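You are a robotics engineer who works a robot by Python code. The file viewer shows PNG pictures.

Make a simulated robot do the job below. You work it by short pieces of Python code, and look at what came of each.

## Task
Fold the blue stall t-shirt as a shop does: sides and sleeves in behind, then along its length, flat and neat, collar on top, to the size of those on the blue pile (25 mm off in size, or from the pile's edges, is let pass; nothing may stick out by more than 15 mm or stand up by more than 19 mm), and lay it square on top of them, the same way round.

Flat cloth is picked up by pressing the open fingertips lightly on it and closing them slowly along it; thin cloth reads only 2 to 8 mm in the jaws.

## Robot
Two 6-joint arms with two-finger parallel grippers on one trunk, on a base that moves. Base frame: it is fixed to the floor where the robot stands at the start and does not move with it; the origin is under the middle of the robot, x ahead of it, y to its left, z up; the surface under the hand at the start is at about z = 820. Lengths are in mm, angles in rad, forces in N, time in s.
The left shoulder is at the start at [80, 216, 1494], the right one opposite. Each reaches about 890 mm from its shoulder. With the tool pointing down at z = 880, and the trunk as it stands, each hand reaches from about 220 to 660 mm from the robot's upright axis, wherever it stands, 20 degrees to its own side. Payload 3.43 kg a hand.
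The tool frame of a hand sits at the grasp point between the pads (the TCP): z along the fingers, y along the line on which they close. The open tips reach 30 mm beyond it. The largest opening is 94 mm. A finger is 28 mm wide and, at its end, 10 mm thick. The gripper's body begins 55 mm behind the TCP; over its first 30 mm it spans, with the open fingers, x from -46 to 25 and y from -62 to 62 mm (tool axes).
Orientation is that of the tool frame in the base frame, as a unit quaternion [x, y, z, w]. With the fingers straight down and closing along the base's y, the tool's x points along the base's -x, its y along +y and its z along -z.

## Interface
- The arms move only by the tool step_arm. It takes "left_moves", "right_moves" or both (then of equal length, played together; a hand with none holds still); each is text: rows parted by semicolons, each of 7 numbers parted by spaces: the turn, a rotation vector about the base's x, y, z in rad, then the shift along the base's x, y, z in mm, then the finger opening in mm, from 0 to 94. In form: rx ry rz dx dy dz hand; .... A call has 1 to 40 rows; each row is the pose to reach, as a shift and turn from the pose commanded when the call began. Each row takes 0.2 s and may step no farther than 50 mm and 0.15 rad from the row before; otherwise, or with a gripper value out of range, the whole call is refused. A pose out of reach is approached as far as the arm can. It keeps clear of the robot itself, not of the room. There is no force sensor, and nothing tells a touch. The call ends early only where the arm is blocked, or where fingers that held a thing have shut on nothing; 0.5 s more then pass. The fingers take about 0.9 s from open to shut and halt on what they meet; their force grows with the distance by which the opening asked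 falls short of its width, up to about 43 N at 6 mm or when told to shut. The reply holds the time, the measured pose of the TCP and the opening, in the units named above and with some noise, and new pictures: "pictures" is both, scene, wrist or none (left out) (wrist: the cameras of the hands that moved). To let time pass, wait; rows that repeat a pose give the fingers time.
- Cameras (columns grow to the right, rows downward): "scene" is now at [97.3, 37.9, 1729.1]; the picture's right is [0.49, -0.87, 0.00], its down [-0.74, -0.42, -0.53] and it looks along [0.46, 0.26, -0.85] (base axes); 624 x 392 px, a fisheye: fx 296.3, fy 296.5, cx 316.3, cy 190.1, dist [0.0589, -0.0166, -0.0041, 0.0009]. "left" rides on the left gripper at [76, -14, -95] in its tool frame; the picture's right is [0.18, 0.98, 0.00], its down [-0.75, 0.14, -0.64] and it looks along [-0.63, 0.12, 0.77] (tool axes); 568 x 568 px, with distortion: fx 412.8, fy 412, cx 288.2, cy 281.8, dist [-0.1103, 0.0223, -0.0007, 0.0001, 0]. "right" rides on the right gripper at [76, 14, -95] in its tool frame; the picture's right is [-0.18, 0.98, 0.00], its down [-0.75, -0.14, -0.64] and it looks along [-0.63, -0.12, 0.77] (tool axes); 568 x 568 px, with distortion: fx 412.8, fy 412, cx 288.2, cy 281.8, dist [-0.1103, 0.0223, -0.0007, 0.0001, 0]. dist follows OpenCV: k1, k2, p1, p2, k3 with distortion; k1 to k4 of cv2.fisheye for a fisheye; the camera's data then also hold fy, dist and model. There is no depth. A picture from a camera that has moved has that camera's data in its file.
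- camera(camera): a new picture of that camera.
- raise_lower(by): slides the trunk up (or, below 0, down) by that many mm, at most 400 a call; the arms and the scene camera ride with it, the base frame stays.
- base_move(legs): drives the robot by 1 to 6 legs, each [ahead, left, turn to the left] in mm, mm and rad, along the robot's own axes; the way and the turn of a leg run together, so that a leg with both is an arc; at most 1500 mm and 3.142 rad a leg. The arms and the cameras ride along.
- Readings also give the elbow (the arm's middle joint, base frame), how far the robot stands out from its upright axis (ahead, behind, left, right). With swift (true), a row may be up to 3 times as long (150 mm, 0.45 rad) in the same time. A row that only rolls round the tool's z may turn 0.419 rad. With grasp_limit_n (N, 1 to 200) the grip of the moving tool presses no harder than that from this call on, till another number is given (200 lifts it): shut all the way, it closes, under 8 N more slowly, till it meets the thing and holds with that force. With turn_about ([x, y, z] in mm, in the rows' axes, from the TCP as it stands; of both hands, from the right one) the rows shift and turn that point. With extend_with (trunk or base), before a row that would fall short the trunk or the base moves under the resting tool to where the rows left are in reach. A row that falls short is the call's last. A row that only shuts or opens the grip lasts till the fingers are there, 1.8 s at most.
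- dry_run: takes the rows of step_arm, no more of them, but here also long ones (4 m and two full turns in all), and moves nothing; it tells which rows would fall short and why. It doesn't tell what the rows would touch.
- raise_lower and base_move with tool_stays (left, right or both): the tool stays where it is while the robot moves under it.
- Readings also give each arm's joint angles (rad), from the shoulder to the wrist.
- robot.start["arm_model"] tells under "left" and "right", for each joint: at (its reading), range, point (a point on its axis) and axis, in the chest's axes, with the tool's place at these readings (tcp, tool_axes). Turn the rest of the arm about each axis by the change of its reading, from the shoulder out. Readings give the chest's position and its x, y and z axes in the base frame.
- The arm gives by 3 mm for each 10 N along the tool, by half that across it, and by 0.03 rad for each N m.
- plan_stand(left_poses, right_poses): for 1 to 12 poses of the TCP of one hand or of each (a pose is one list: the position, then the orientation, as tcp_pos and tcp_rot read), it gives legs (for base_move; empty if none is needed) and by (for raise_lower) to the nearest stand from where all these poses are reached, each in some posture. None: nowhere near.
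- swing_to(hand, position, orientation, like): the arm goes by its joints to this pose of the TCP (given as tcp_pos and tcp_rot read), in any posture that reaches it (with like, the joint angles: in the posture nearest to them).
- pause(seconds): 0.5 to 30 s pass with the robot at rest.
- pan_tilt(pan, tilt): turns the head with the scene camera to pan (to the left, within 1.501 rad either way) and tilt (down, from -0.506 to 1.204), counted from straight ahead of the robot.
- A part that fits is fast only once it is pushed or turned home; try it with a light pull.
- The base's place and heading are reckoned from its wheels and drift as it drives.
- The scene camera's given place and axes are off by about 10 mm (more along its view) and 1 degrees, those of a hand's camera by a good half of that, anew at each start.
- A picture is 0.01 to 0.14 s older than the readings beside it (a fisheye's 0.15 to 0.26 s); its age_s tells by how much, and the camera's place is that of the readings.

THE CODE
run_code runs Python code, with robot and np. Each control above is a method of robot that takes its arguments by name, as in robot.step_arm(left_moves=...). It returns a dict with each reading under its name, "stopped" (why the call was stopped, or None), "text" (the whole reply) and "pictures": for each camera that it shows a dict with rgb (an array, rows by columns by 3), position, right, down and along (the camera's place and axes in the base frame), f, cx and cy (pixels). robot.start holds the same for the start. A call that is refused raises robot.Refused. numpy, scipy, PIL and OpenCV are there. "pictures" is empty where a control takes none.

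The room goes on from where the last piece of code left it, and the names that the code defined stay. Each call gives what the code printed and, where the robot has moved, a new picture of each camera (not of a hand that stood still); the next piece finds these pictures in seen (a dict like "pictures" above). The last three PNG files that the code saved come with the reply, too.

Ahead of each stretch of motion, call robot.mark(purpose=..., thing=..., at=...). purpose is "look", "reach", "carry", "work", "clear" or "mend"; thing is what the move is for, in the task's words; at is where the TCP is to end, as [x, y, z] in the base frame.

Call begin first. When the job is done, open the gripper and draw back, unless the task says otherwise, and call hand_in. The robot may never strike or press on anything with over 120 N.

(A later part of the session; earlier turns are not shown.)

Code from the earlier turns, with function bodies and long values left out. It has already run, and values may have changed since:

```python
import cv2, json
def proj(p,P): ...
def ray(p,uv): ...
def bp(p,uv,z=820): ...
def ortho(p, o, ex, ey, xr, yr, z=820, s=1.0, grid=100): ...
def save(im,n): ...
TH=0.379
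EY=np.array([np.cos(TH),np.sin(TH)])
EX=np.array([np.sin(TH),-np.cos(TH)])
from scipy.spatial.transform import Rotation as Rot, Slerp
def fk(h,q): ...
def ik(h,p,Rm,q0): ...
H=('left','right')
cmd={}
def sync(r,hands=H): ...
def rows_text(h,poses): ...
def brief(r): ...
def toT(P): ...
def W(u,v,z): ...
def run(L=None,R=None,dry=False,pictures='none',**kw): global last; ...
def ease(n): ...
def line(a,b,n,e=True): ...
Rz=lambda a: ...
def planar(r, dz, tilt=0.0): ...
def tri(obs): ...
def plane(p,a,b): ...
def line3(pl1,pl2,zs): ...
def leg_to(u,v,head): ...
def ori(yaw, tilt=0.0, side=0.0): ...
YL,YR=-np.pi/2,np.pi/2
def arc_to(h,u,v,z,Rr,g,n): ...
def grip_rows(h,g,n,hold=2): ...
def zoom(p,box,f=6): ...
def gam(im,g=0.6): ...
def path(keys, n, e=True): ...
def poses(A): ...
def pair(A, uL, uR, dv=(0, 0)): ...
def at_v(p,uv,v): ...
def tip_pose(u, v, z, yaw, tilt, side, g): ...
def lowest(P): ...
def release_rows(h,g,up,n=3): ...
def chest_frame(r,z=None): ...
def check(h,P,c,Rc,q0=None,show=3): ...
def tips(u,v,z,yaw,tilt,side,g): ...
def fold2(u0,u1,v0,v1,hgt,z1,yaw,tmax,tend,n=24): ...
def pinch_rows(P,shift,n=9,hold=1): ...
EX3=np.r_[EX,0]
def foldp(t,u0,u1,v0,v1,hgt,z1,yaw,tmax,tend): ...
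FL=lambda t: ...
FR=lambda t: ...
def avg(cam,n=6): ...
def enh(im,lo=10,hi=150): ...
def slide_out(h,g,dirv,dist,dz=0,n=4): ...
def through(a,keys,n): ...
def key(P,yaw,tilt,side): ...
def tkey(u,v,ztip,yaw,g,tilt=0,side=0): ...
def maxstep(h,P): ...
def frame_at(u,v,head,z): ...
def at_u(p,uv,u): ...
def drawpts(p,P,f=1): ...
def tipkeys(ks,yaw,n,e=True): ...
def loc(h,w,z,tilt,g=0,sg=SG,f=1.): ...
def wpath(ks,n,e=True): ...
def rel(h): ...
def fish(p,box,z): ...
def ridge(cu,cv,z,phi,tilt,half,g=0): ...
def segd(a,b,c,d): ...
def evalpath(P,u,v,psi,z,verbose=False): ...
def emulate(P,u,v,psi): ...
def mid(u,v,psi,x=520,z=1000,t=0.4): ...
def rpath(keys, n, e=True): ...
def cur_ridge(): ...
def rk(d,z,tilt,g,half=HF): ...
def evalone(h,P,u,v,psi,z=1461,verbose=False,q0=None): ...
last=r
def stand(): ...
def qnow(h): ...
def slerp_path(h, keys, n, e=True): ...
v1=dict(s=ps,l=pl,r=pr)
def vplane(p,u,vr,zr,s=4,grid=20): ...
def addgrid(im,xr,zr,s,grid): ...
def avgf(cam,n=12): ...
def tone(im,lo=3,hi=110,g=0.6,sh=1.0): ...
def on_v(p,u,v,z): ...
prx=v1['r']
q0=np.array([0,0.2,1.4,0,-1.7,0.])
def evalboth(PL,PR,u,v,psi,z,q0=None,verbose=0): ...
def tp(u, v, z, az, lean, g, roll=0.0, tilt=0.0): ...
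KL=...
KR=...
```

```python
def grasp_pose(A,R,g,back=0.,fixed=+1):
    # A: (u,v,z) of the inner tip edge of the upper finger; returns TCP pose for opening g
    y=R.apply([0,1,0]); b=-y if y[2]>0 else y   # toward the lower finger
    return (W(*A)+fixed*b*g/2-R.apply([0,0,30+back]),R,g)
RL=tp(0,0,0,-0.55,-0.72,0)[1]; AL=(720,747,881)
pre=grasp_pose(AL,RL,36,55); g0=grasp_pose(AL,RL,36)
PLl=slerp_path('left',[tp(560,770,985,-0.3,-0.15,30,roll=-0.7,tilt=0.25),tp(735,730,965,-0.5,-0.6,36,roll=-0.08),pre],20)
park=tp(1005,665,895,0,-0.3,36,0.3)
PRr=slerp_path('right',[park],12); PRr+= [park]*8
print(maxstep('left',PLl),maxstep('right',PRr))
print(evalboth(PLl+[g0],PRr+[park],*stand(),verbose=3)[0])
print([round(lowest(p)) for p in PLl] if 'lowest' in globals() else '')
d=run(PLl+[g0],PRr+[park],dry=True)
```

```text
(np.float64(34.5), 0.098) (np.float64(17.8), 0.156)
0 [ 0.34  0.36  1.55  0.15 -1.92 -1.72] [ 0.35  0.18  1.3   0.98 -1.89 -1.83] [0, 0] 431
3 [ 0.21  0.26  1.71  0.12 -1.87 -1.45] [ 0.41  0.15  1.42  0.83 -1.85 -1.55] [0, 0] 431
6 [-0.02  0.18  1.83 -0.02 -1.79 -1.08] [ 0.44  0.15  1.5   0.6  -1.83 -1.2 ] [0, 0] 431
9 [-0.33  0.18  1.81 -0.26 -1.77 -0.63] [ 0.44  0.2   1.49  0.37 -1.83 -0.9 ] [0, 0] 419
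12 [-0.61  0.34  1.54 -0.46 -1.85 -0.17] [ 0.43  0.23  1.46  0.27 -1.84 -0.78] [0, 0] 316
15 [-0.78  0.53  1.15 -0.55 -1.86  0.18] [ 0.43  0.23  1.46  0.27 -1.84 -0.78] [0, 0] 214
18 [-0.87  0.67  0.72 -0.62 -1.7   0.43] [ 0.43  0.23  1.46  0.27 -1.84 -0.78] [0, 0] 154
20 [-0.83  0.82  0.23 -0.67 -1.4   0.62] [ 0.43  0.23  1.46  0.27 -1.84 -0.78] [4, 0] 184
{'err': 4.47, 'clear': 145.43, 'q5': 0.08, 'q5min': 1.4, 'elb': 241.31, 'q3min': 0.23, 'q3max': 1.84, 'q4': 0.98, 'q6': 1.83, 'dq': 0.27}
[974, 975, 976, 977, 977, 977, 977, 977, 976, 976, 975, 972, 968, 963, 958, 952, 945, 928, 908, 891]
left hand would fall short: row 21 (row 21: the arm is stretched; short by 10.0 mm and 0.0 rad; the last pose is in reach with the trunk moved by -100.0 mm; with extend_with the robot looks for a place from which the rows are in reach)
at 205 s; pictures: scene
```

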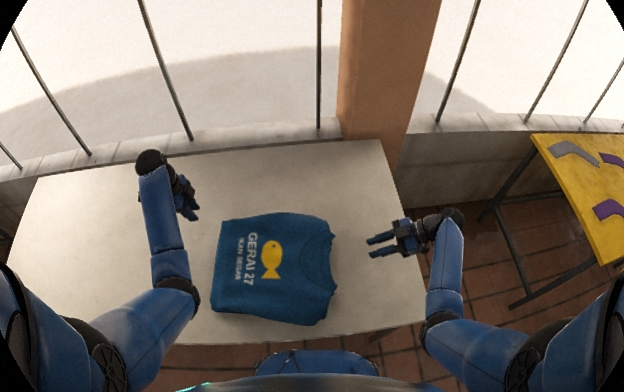

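```python
RL=tp(0,0,0,-0.74,-0.72,0)[1]; AL=(721,745,881)
pre=grasp_pose(AL,RL,36,50); g0=grasp_pose(AL,RL,36)
PLl=slerp_path('left',[tp(560,760,985,-0.4,-0.15,30,roll=-0.65,tilt=0.25),tp(730,715,962,-0.68,-0.62,36,roll=-0.08),pre],20)
PRr=slerp_path('right',[park],14); PRr+= [park]*6
print(maxstep('left',PLl),maxstep('right',PRr))
print(evalboth(PLl+[g0],PRr+[park],*stand())[0])
d=run(PLl+[g0],PRr+[park],dry=True)
if d['text'].startswith('every row'):
    robot.mark(purpose='mend',thing='blue stall t-shirt',at=[float(x) for x in g0[0]])
    run(PLl,PRr)
    pl=avgf('left',8); ps=avg('scene',4)
    def overlay(p,pts,im=None,f=2,col=(255,0,0)):
        a=np.clip(p['rgb'],0,255).astype(np.uint8) if im is None else im
        if im is None: a=cv2.resize(a,None,fx=f,fy=f,interpolation=cv2.INTER_CUBIC)
        a=np.ascontiguousarray(a)
        for P in pts:
            q=(proj(p,np.array(P))+0.5)*f-0.5
            if q.ndim==1: cv2.circle(a,tuple(int(x) for x in q),4,col,1)
            else: cv2.polylines(a,[q.round().astype(np.int32)],False,col,1)
        return a
    def tipedges(P):
        p,R,g=P; return [[p+R.apply([x,s*g/2,z]) for x,z in ((-14,0),(-14,30),(14,30),(14,0))] for s in (-1,1)]
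    save(overlay(pl,tipedges(g0)+[W(741,744,880)]),'l.png')
```

```text
(np.float64(35.3), 0.082) (np.float64(15.2), 0.134)
{'err': 0.0, 'clear': 151.8, 'q5': 0.08, 'q5min': 1.48, 'elb': 216.65, 'q3min': 0.69, 'q3max': 1.87, 'q4': 0.98, 'q6': 1.84, 'dq': 0.17}
every row is in reach
t 209.1 stopped None chest z 1461.5 base [446.4, -497.4, 0.274]
  left uvz [772.2 700.5 929.2] grip 34.2 err [ 1.  -2.  -0.1] rot err 0.001 q [-0.91  0.54  0.87 -0.69 -1.63  0.31] elb z 1170.0
  right uvz [1016.1  665.7  923.1] grip 34.9 err [ 1.5 -1.8 -0.6] rot err 0.004 q [ 0.43  0.23  1.46  0.27 -1.84 -0.78] elb z 1118.0
at 209 s; pictures: scene, right, left, l.png
```

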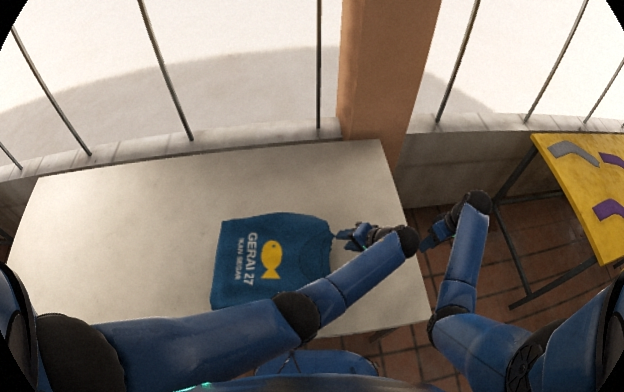

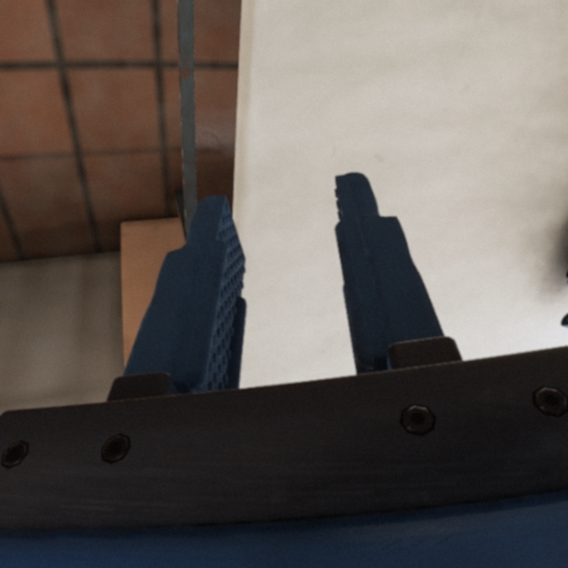

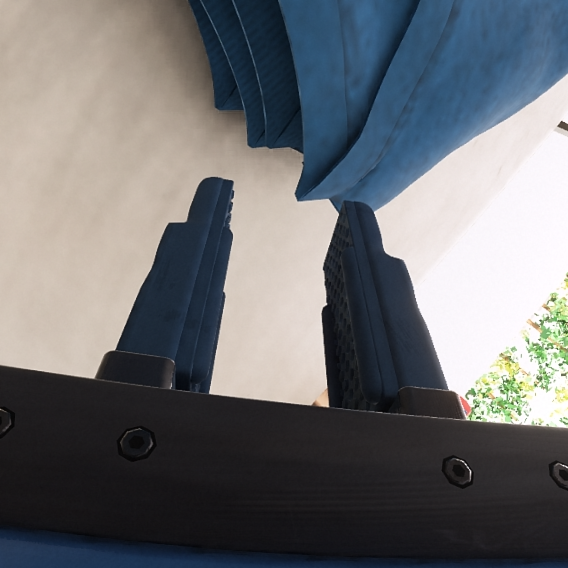

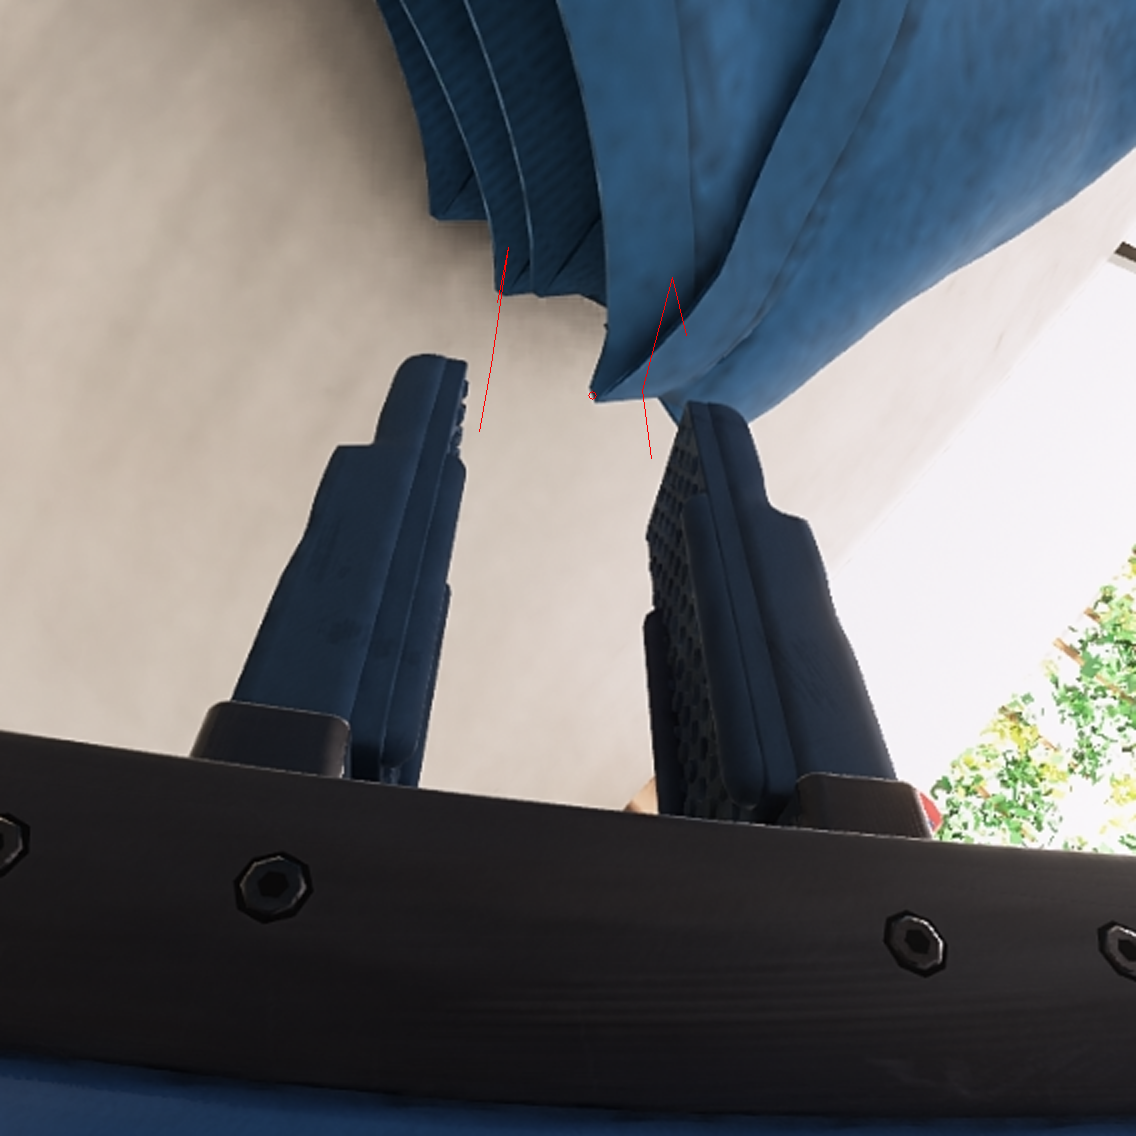

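```python
AL=(719.5,745,880.5)
P=line(cmd['left'],grasp_pose(AL,RL,36),4)
P+=[grasp_pose(AL,RL,g) for g in (30,24,18,12,6,0)]; P+=[P[-1]]*2
up=(P[-1][0]+W(-12,3,45),RL,0)
P2=line(P[-1],up,4)
run(P)
if last['left_grip_width']>0.8:
    run(P2)
pl=avgf('left',6); ps=avg('scene',4)
save(overlay(pl,[]),'l.png')
```

```text
t 211.7 stopped None chest z 1461.5 base [446.4, -497.4, 0.274]
  left uvz [736.4 731.8 903.2] grip 20.9 err [ 0.9 -2.1  0.1] rot err 0.011 q [-0.83  0.53  0.8  -0.71 -1.52  0.3 ] elb z 1167.0
  right uvz [1016.4  665.6  923.2] grip 34.9 err [ 1.5 -2.1 -0.5] rot err 0.004 q [ 0.43  0.23  1.46  0.27 -1.84 -0.78] elb z 1118.0
t 212.9 stopped None chest z 1461.5 base [446.4, -497.4, 0.274]
  left uvz [723.8 735.6 947.9] grip 0.0 err [ 1.5 -1.3 -0.2] rot err 0.003 q [-0.8   0.45  1.08 -0.71 -1.66  0.15] elb z 1151.0
  right uvz [1016.2  665.7  923.1] grip 34.9 err [ 1.6 -1.9 -0.6] rot err 0.004 q [ 0.43  0.23  1.46  0.27 -1.84 -0.78] elb z 1118.0
at 213 s; pictures: scene, left, l.png
```

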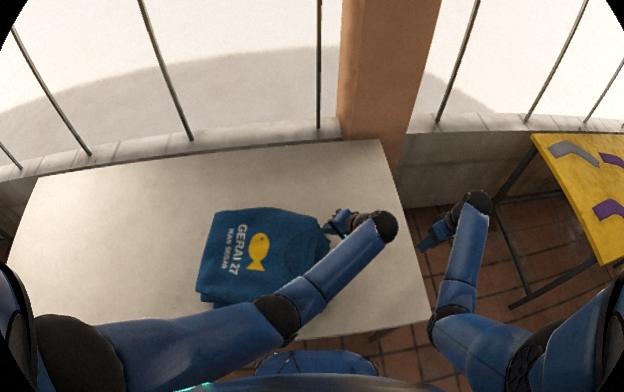

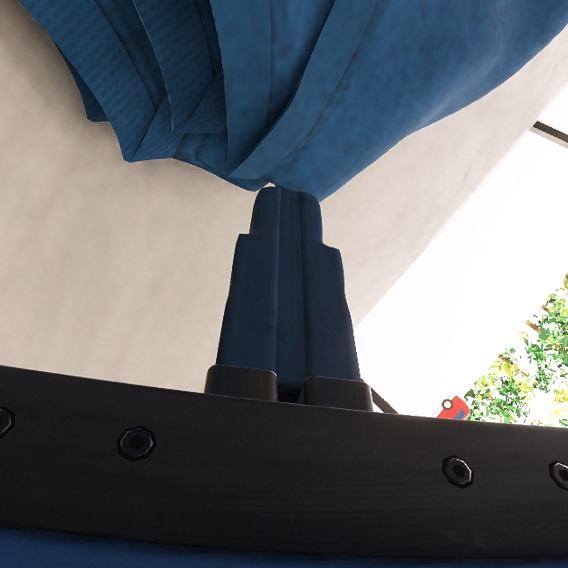

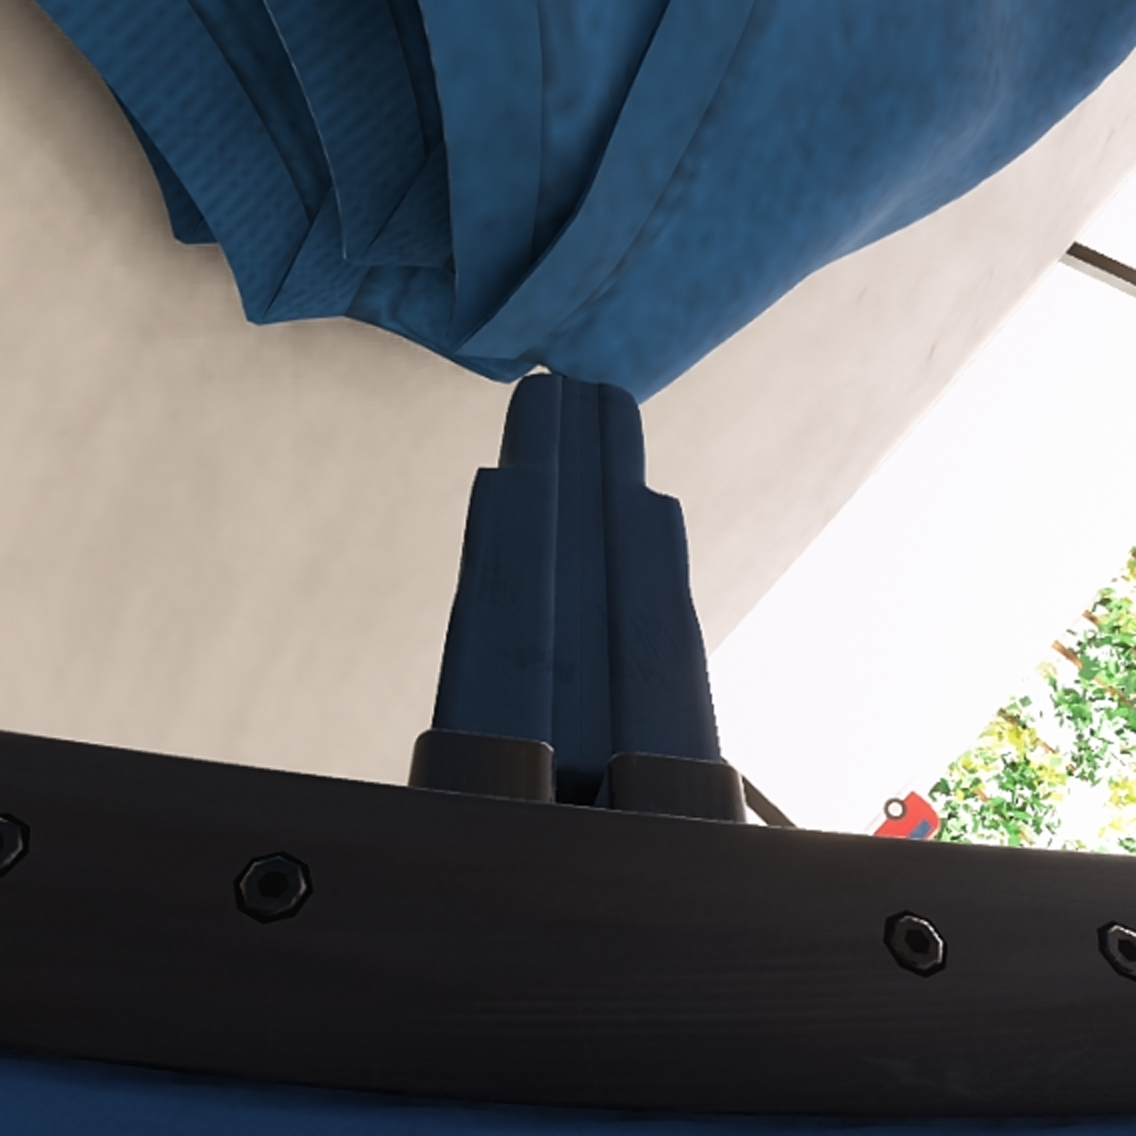

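```python
ps=avg('scene',8); pr=avg('right',4)
a=gam(ortho(v1['s'],(0,0),EX,EY,(250,800),(440,920),z=870,s=1.7,grid=50),0.65); b=gam(ortho(ps,(0,0),EX,EY,(250,800),(440,920),z=870,s=1.7,grid=50),0.65)
save(np.hstack([a,b]),'o.png')
save(gam(zoom(ps,(180,190,400,330),6),0.6),'z.png')
print(last['text'][:1500])
```

```text
t: 212.9
left_tcp_pos: [951.2, -400.3, 947.9]
left_tcp_rot: [0.167, 0.921, 0.347, 0.062]
left_grip_width: 0.0
left_joint angles: [-0.803, 0.449, 0.0, 1.084, -0.71, -1.655, 0.154]
left_elbow: [631.0, -367.0, 1151.0]
right_tcp_pos: [994.5, -697.8, 923.1]
right_tcp_rot: [-0.33, 0.932, 0.151, -0.006]
right_grip_width: 34.9
right_joint angles: [0.431, 0.232, 0.0, 1.459, 0.271, -1.84, -0.784]
right_elbow: [701.0, -705.0, 1118.0]
left joints allow a turn about the tool's z of: [3.142, -2.793]
trunk travel left (down, up): [-793.0, 47.0]
robot x, y, heading: [446.4, -497.4, 0.274]
stands out: [540.0, 410.0, 350.0, 460.0]
chest position: [448.0, -500.3, 1461.5]
chest axes: [[0.9627, 0.2705, -0.0002], [-0.2705, 0.9627, 0.0001], [0.0002, -0.0001, 1.0]]
head pan, tilt: [0.002, 0.951]
at 213 s; pictures: o.png, z.png
```

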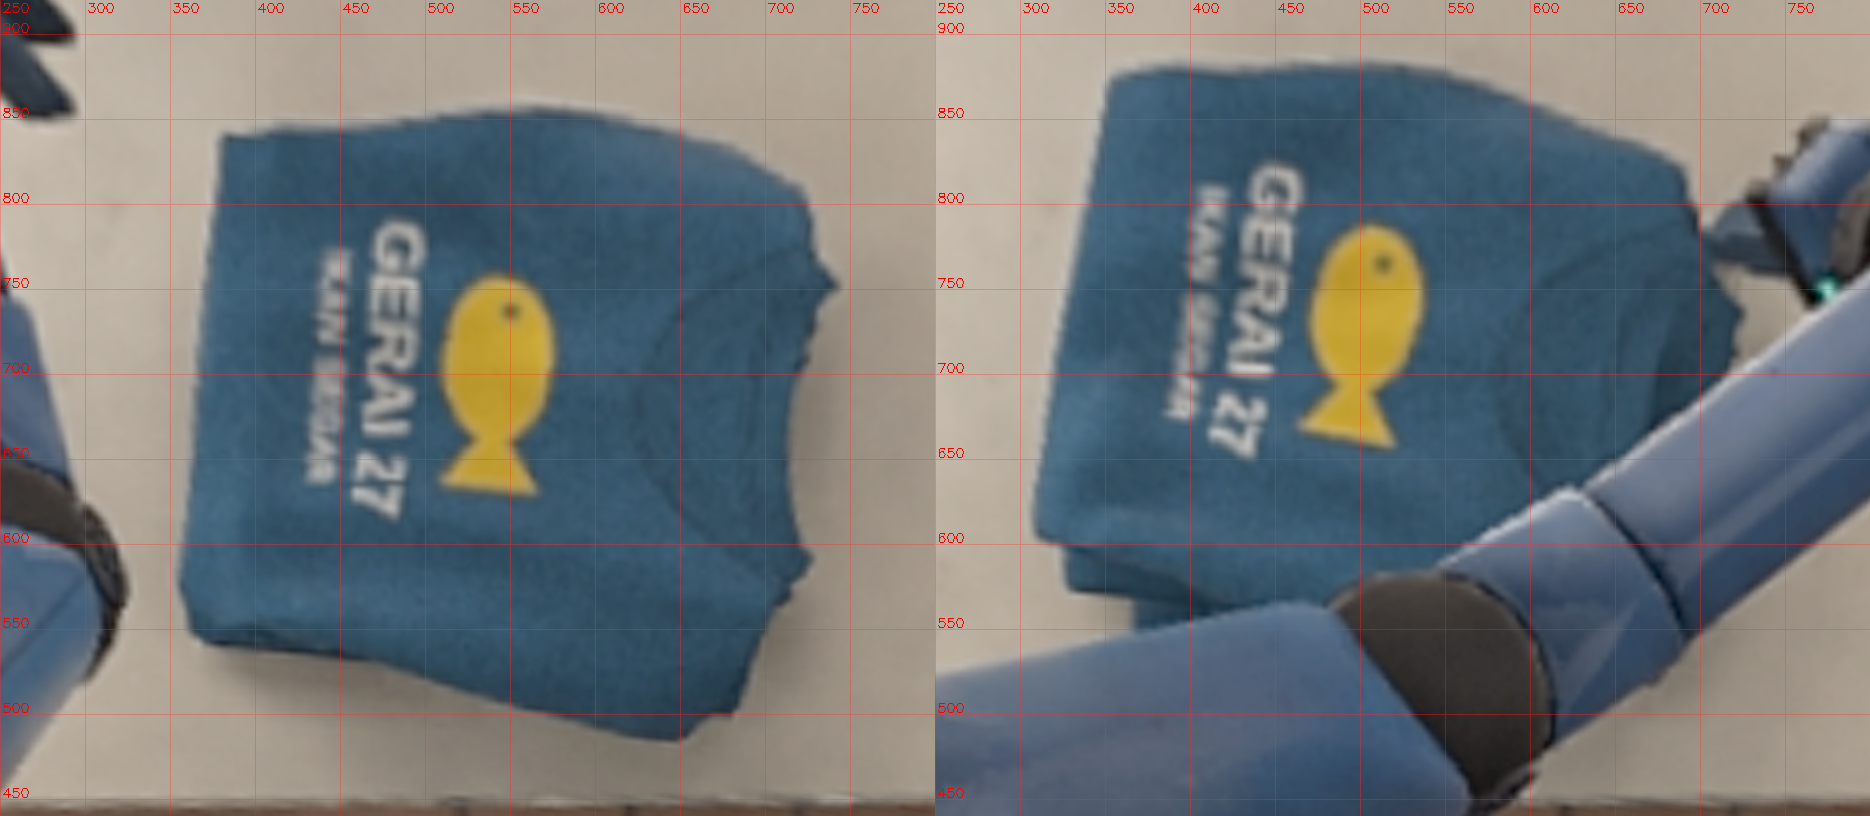

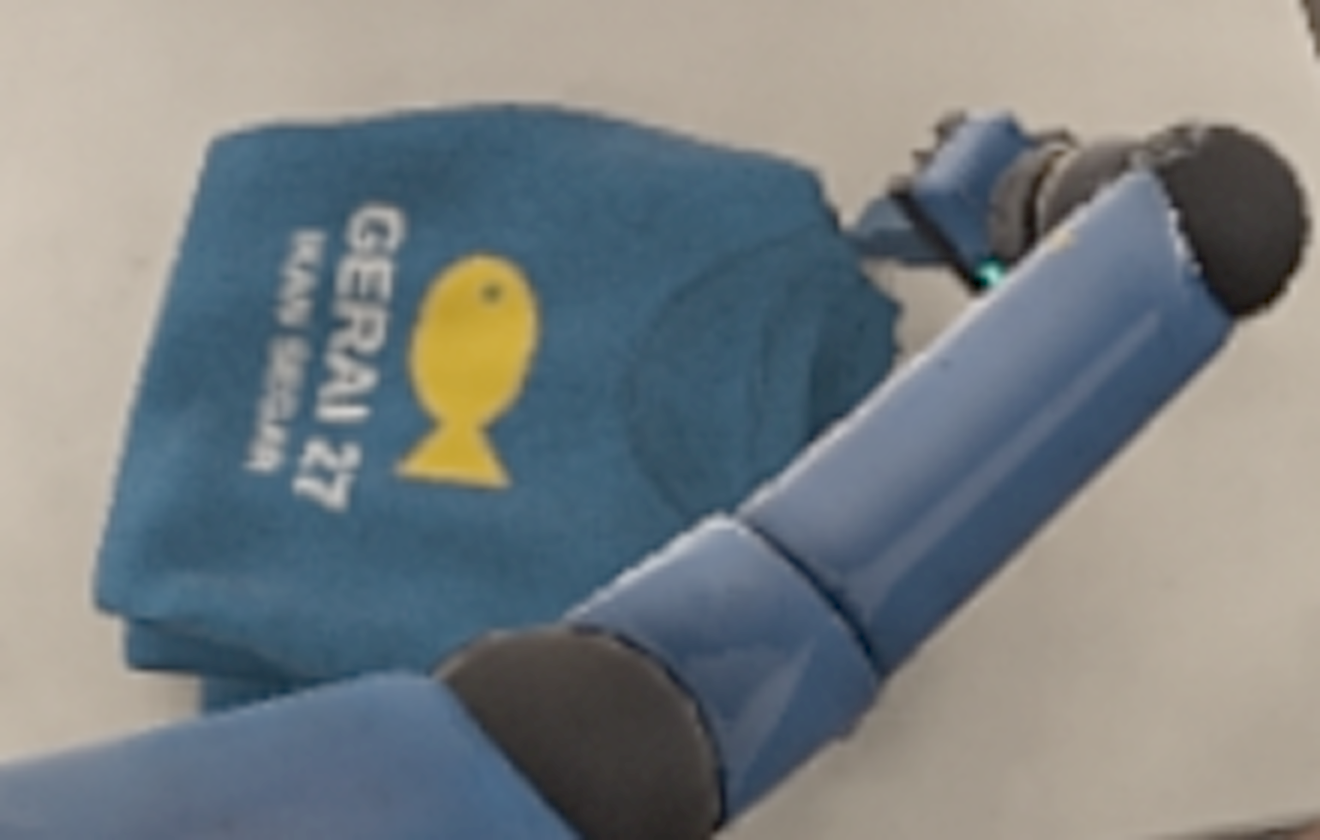

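```python
v2=dict(s=ps,l=pl)
def T3(X): return np.round(np.r_[toT(X),X[2]],1)
# left camera pixels (2x picture) before and after
print('my tip',[T3(x) for z in (876,880) for x in bp(pl,[(225.7,172.5)],z)])
print('band end',T3(bp(pl,[(272,183)],884)[0]))
print('top pile tip',[T3(x) for z in (852,856,860) for x in bp(pl,[(172,129)],z)])
print('2nd pile tip',[T3(x) for z in (836,840) for x in bp(pl,[(128.5,161)],z)])
print('3rd pile tip',[T3(x) for z in (822,826) for x in bp(pl,[(90,120.5)],z)])
# before (low view): tips of the three pile shirts on the u=695 plane
for n,a in (('top',(695,747,846)),('2nd',(695,761,823)),('top near',(695,579,848)),('2nd near',(695,590,823))):
    d=W(*a)-prx['position']
    print(n,[T3(prx['position']+d*(u-toT(prx['position'])[0])/np.dot(d,EX3)) for u in (722,728,734,740)])
save(addgrid(tone(ortho(pl,(0,0),EX,EY,(630,760),(690,850),z=879,s=6,grid=0),lo=5,hi=160,g=0.7,sh=0.5),(630,760),(690,850),6,10),'a.png')
save(addgrid(tone(ortho(ps,(0,0),EX,EY,(560,760),(690,900),z=879,s=4.5,grid=0),lo=15,hi=170,g=0.7,sh=1),(560,760),(690,900),4.5,10),'b.png')
```

```text
my tip [array([706.3, 758.5, 876. ]), array([706.9, 754.7, 880. ])]
band end [694.2 776.7 884. ]
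top pile tip [array([708. , 740.7, 852. ]), array([708.5, 737.9, 856. ]), array([708.9, 735.1, 860. ])]
2nd pile tip [array([731.3, 746.4, 836. ]), array([731.2, 743.7, 840. ])]
3rd pile tip [array([729.2, 727.1, 822. ]), array([729.2, 725.1, 826. ])]
top [array([722. , 737.7, 853.6]), array([728. , 735.6, 855.3]), array([734. , 733.6, 857. ]), array([740. , 731.5, 858.7])]
2nd [array([722. , 750.3, 832.9]), array([728. , 748. , 835.1]), array([734. , 745.6, 837.3]), array([740. , 743.2, 839.4])]
top near [array([722. , 586.2, 855.4]), array([728. , 587.8, 857.1]), array([734. , 589.3, 858.7]), array([740. , 590.9, 860.4])]
2nd near [array([722. , 596.1, 832.9]), array([728. , 597.4, 835.1]), array([734. , 598.8, 837.3]), array([740. , 600.1, 839.4])]
at 213 s; pictures: a.png, b.png
```

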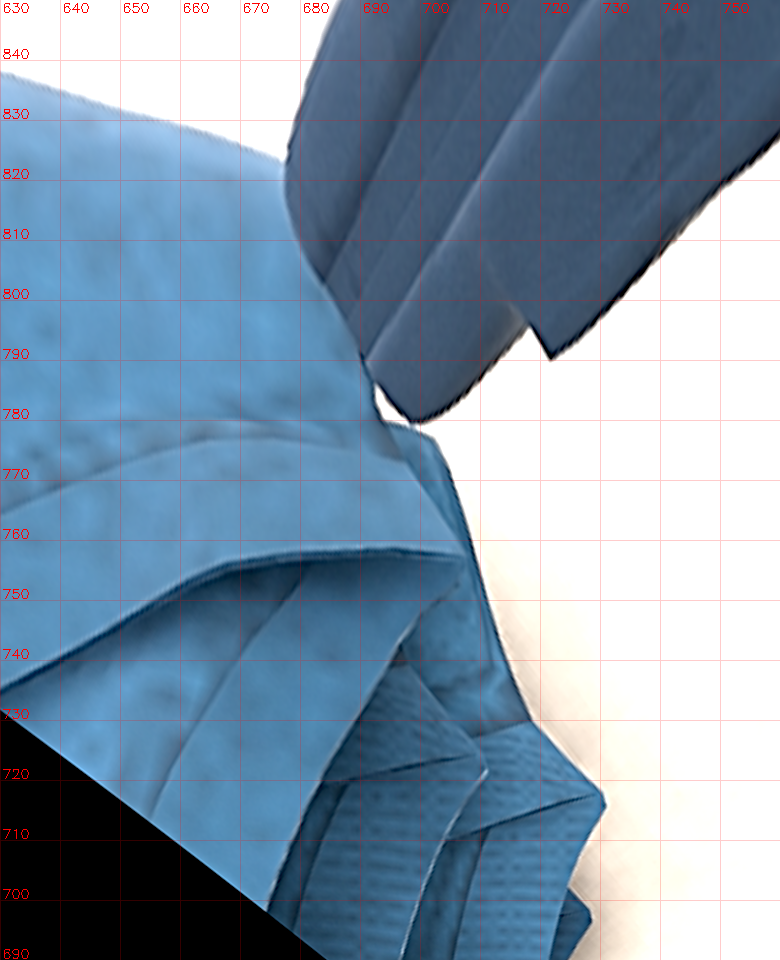

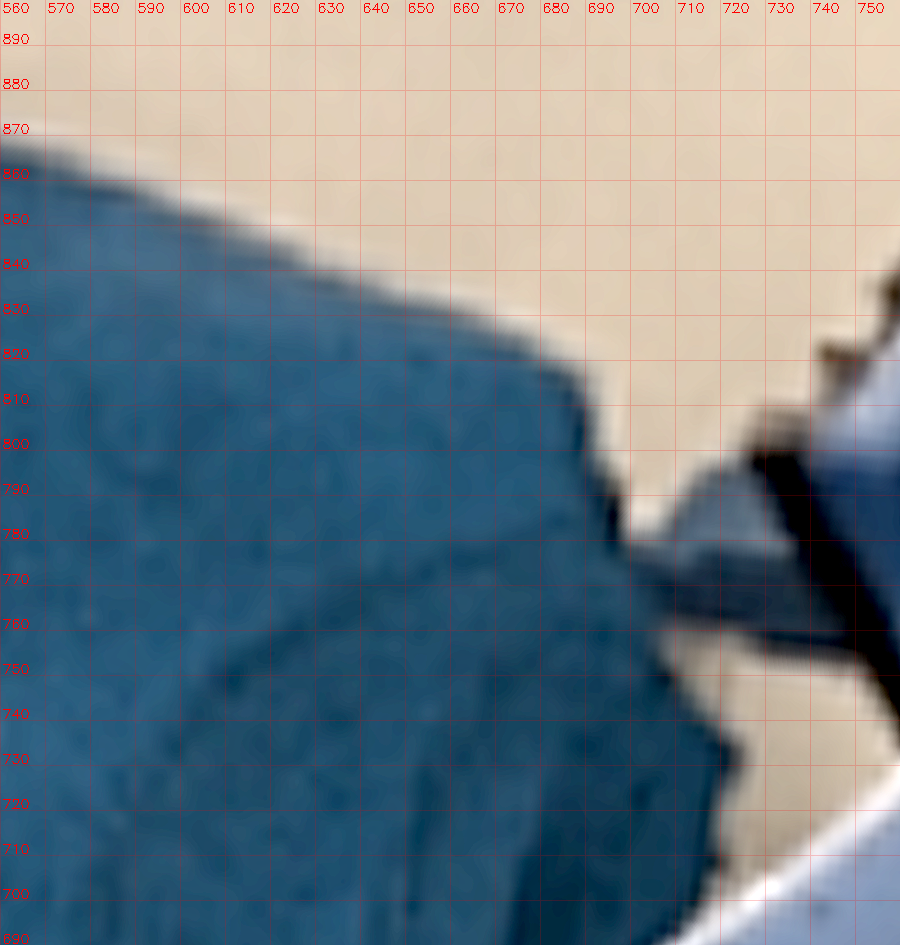

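```python
G=tp(700,757,871.5,-np.pi/2-0.17,0,56)
Gup=(G[0]+[0,0,28],G[1],56)
P=slerp_path('left',[tp(704,752,925,-1.25,-0.3,45),Gup,G],13)
print(maxstep('left',P),[round(lowest(p)) for p in P])
d=run(P,dry=True)
if d['text'].startswith('every row'):
    robot.mark(purpose='mend',thing='blue stall t-shirt',at=[float(x) for x in G[0]])
    run(P[:10])
    pl=avgf('left',6); save(overlay(pl,tipedges(G)),'l.png'); print([np.round(T3(p[0])) for p in P[9:]],P[9][2])
```

```text
(np.float64(23.4), 0.16) [917, 916, 915, 914, 914, 914, 915, 915, 913, 910, 904, 895, 872]
every row is in reach
Traceback (most recent call last):
  File "code87", line 8, in <module>
    run(P[:10])
    ~~~^^^^^^^^
  File "code6", line 28, in run
    r=robot.step_arm(pictures=pictures,**a,**kw)
Refused: row 8 steps farther than a row can; nothing moved
at 213 s; pictures: scene
```

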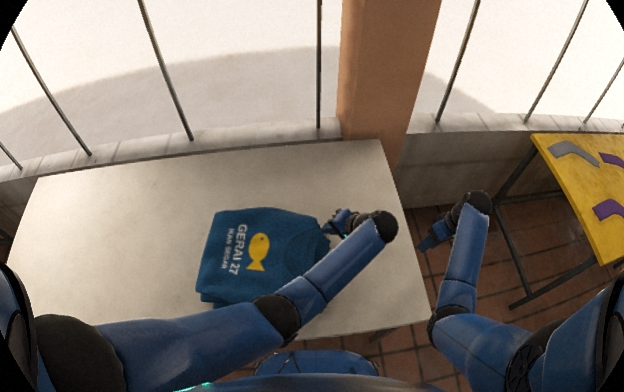

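```python
P=slerp_path('left',[tp(704,752,922,-1.25,-0.3,45),Gup],13)
print(maxstep('left',P))
run(P)
pl=avgf('left',6); save(overlay(pl,tipedges(G)),'l.png')
save(addgrid(tone(ortho(pl,(0,0),EX,EY,(630,760),(690,850),z=879,s=6,grid=0),lo=5,hi=160,g=0.7,sh=0.5),(630,760),(690,850),6,10),'a.png')
```

```text
(np.float64(5.1), 0.119)
t 216.5 stopped None chest z 1461.5 base [446.4, -497.4, 0.274]
  left uvz [702.1 757.7 929.7] grip 55.4 err [ 1.4 -1.7  0.2] rot err 0.004 q [-0.47  0.44  1.2   0.   -1.64 -1.17] elb z 1150.0
  right uvz [1016.2  665.9  923. ] grip 34.9 err [ 1.7 -1.8 -0.7] rot err 0.004 q [ 0.43  0.23  1.46  0.27 -1.84 -0.78] elb z 1118.0
at 216 s; pictures: scene, left, l.png, a.png
```

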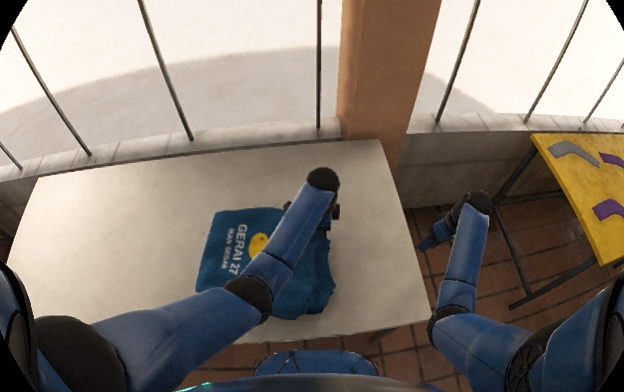

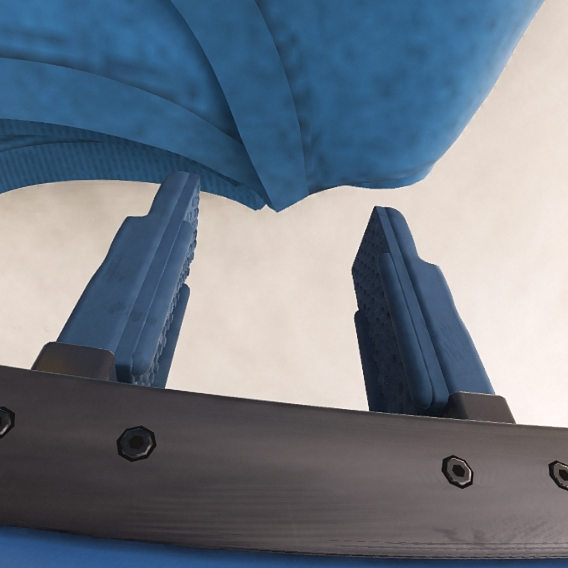

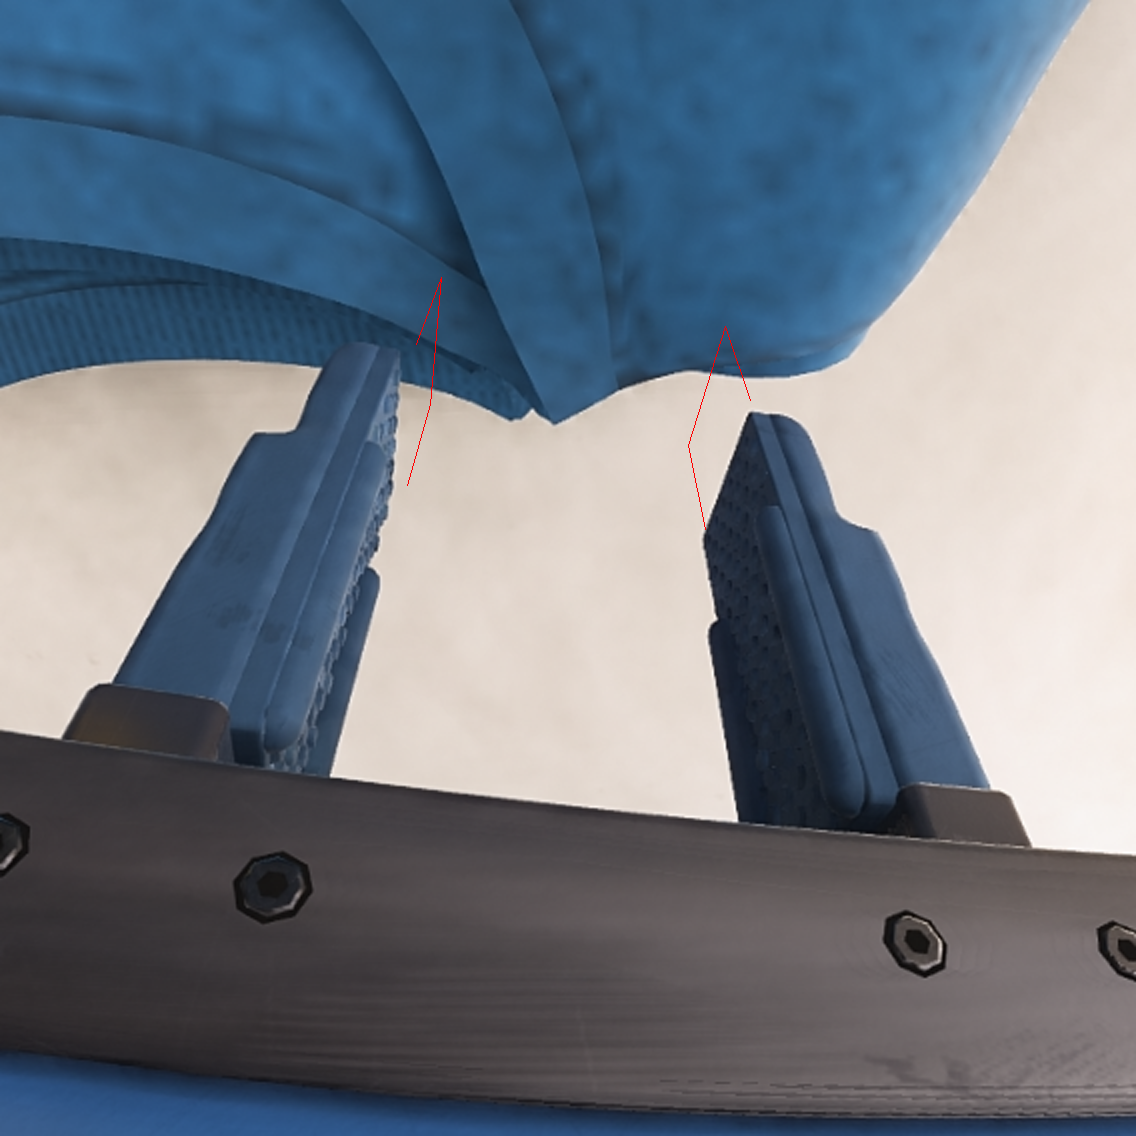

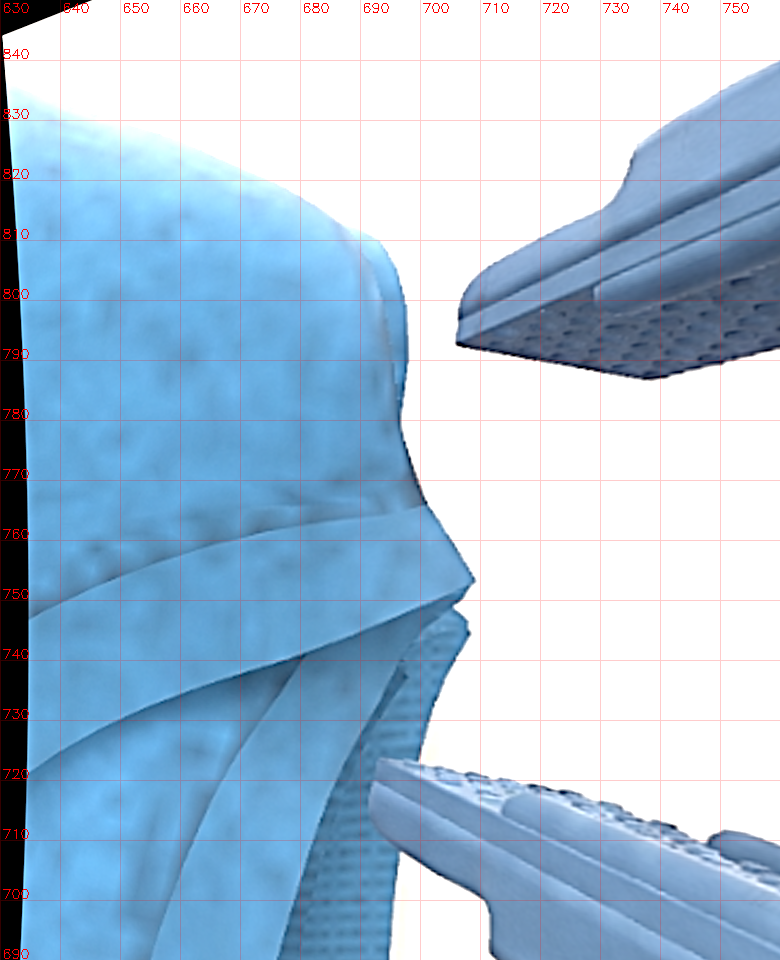

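```python
G=tp(701.5,749,872.5,-np.pi/2-0.17,0,40)
P=line(cmd['left'],(G[0]+[0,0,18],G[1],40),2)+line((G[0]+[0,0,18],G[1],40),G,3)
run(P)
run([(G[0],G[1],g) for g in (20,0,0)])
```

```text
t 217.9 stopped None chest z 1461.8 base [446.4, -497.4, 0.274]
  left uvz [704.2 750.1 910.2] grip 40.5 err [ 2.  -2.1  7.7] rot err 0.007 q [-0.48  0.43  1.15 -0.   -1.58 -1.16] elb z 1149.0
  right uvz [1015.9  663.7  924. ] grip 34.9 err [-0.4 -2.3  0.3] rot err 0.004 q [ 0.43  0.23  1.46  0.27 -1.84 -0.78] elb z 1118.0
t 224.2 stopped None chest z 1461.5 base [446.4, -497.4, 0.274]
  left uvz [706.3 752.9 910.6] grip 4.1 err [ 5.4 -3.   8.1] rot err 0.015 q [-0.49  0.44  1.15 -0.   -1.57 -1.15] elb z 1148.0
  right uvz [1016.2  664.6  923.7] grip 34.9 err [ 0.5 -2.3  0. ] rot err 0.004 q [ 0.43  0.23  1.46  0.27 -1.84 -0.78] elb z 1117.0
at 224 s; pictures: scene, left
```

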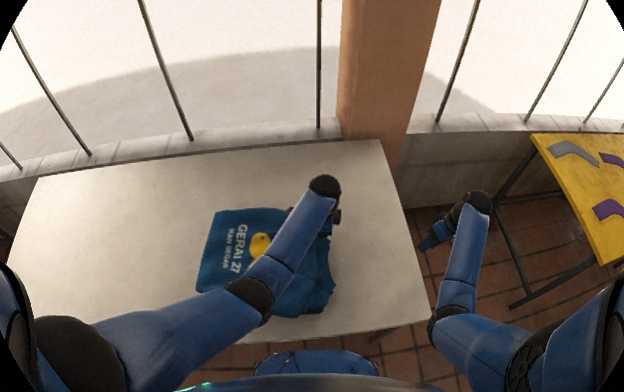

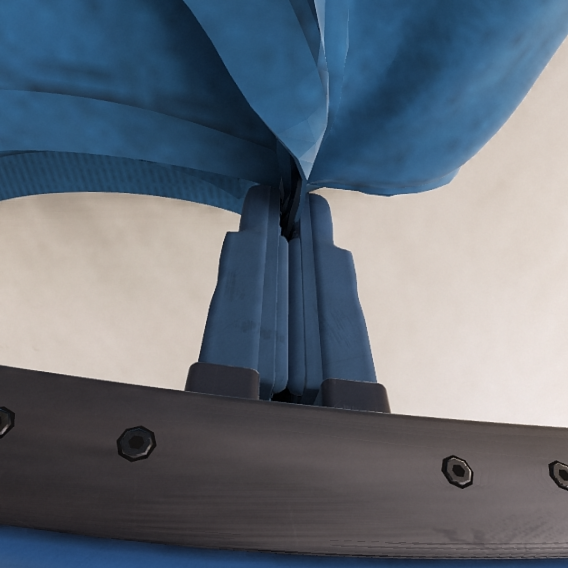

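```python
U1=tp(690,752,935,-np.pi/2-0.17,0,0); U2=tp(650,760,1000,-np.pi/2-0.1,0,0,tilt=0.3)
P=slerp_path('left',[U1,U2],8); print(maxstep('left',P))
run(P)
pl=avgf('left',4); ps=avg('scene',4)
save(gam(zoom(ps,(180,150,400,330),5),0.6),'z.png')
```

```text
(np.float64(28.1), 0.078)
t 228.4 stopped None chest z 1461.5 base [446.4, -497.4, 0.274]
  left uvz [ 652.2  752.  1028.8] grip 4.0 err [ 1.6 -1.7  0.1] rot err 0.006 q [-0.46  0.24  1.78 -0.16 -1.77 -1.16] elb z 1119.0
  right uvz [1016.3  665.5  923.2] grip 34.9 err [ 1.4 -2.1 -0.5] rot err 0.004 q [ 0.43  0.23  1.46  0.27 -1.84 -0.78] elb z 1117.0
at 229 s; pictures: scene, left, z.png
```

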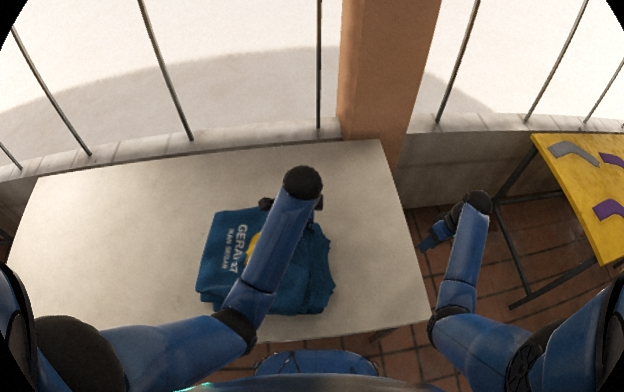

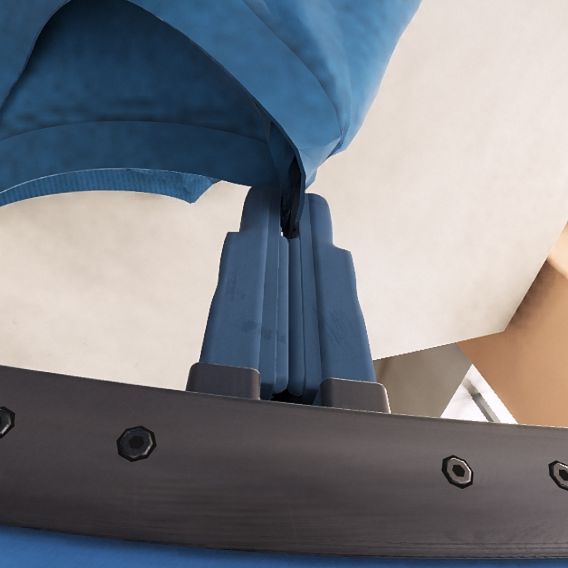

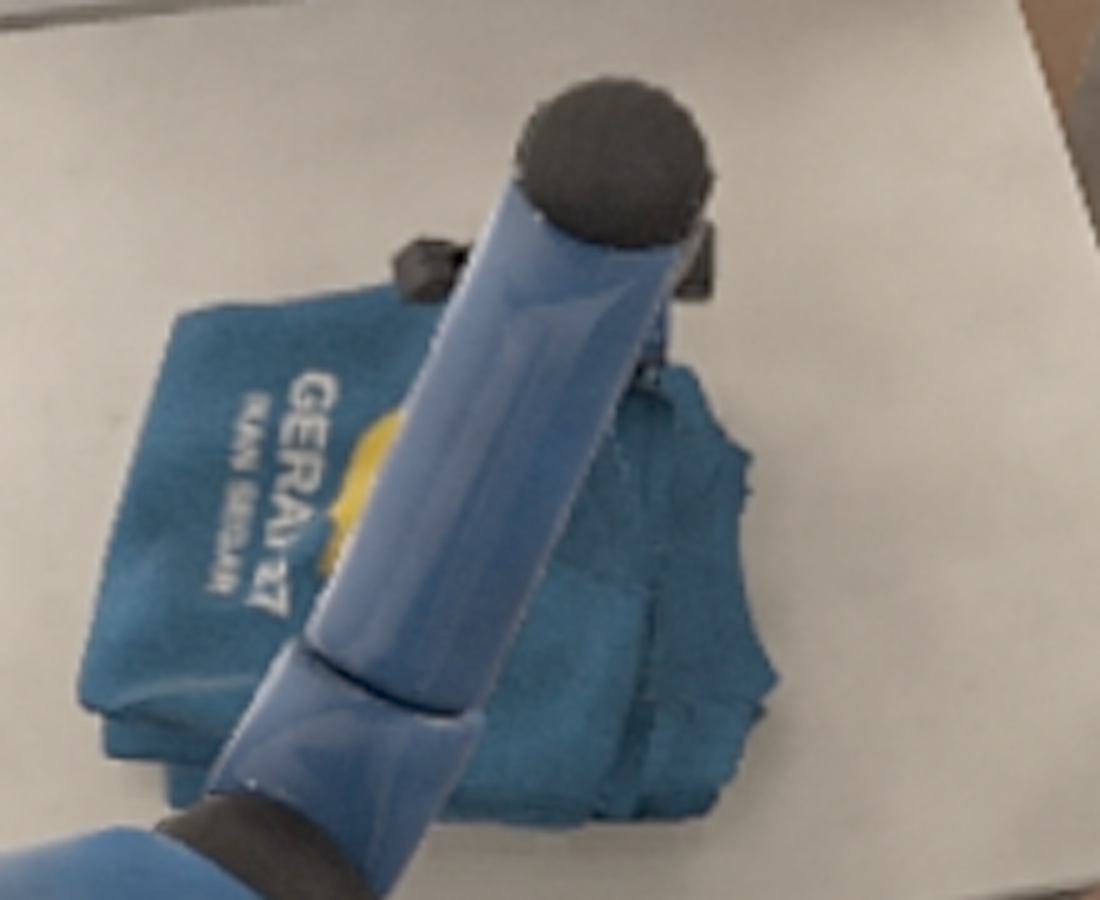

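```python
PLl=slerp_path('left',[tp(560,780,1080,-np.pi/2,0.05,0,tilt=0.6),tp(400,795,1130,-np.pi/2,0.15,0,tilt=0.75),tp(220,790,1115,-np.pi/2,0.3,0,tilt=0.8),tp(70,770,1040,-np.pi/2,0.4,0,tilt=0.65)],20)
PLl=[(p,R,0) for p,R,g in PLl]
# tp applies lean before az; use tips() for a lean along u with the closing axis along v
PLl=slerp_path('left',[tips(560,780,1080,YL,0.6,0.05,0),tips(400,795,1130,YL,0.75,0.15,0),tips(220,790,1115,YL,0.8,0.3,0),tips(70,770,1040,YL,0.7,0.35,0)],20)
PRr=slerp_path('right',[tips(985,770,985,YR,0.25,0,50)],20)
print(maxstep('left',PLl),maxstep('right',PRr),evalboth(PLl,PRr,*stand())[0])
d=run(PLl,PRr,dry=True)
if d['text'].startswith('every row'):
    robot.mark(purpose='mend',thing='blue stall t-shirt',at=[float(x) for x in PLl[-1][0]])
    run(PLl,PRr)
    ps=avg('scene',6)
    save(gam(ortho(ps,(0,0),EX,EY,(-100,800),(420,1000),z=870,s=1.6,grid=50),0.65),'o.png')
```

```text
(np.float64(44.9), 0.06) (np.float64(8.7), 0.087) {'err': 0.0, 'clear': 384.17, 'q5': 0.17, 'q5min': 1.63, 'elb': 243.73, 'q3min': 1.33, 'q3max': 2.31, 'q4': 0.81, 'q6': 2.51, 'dq': 0.16}
every row is in reach
t 233.2 stopped None chest z 1461.5 base [446.4, -497.4, 0.274]
  left uvz [  61.1  751.9 1061.4] grip 3.8 err [ 0.6 -1.3 -0.2] rot err 0.005 q [ 1.08  0.5   1.33  0.78 -1.7  -2.52] elb z 1162.0
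  right uvz [ 986.7  763.3 1014.6] grip 47.9 err [ 1.3 -1.3  0.5] rot err 0.004 q [ 0.2   0.29  1.68  0.08 -1.73 -1.86] elb z 1125.0
at 234 s; pictures: scene, right, left, o.png
```

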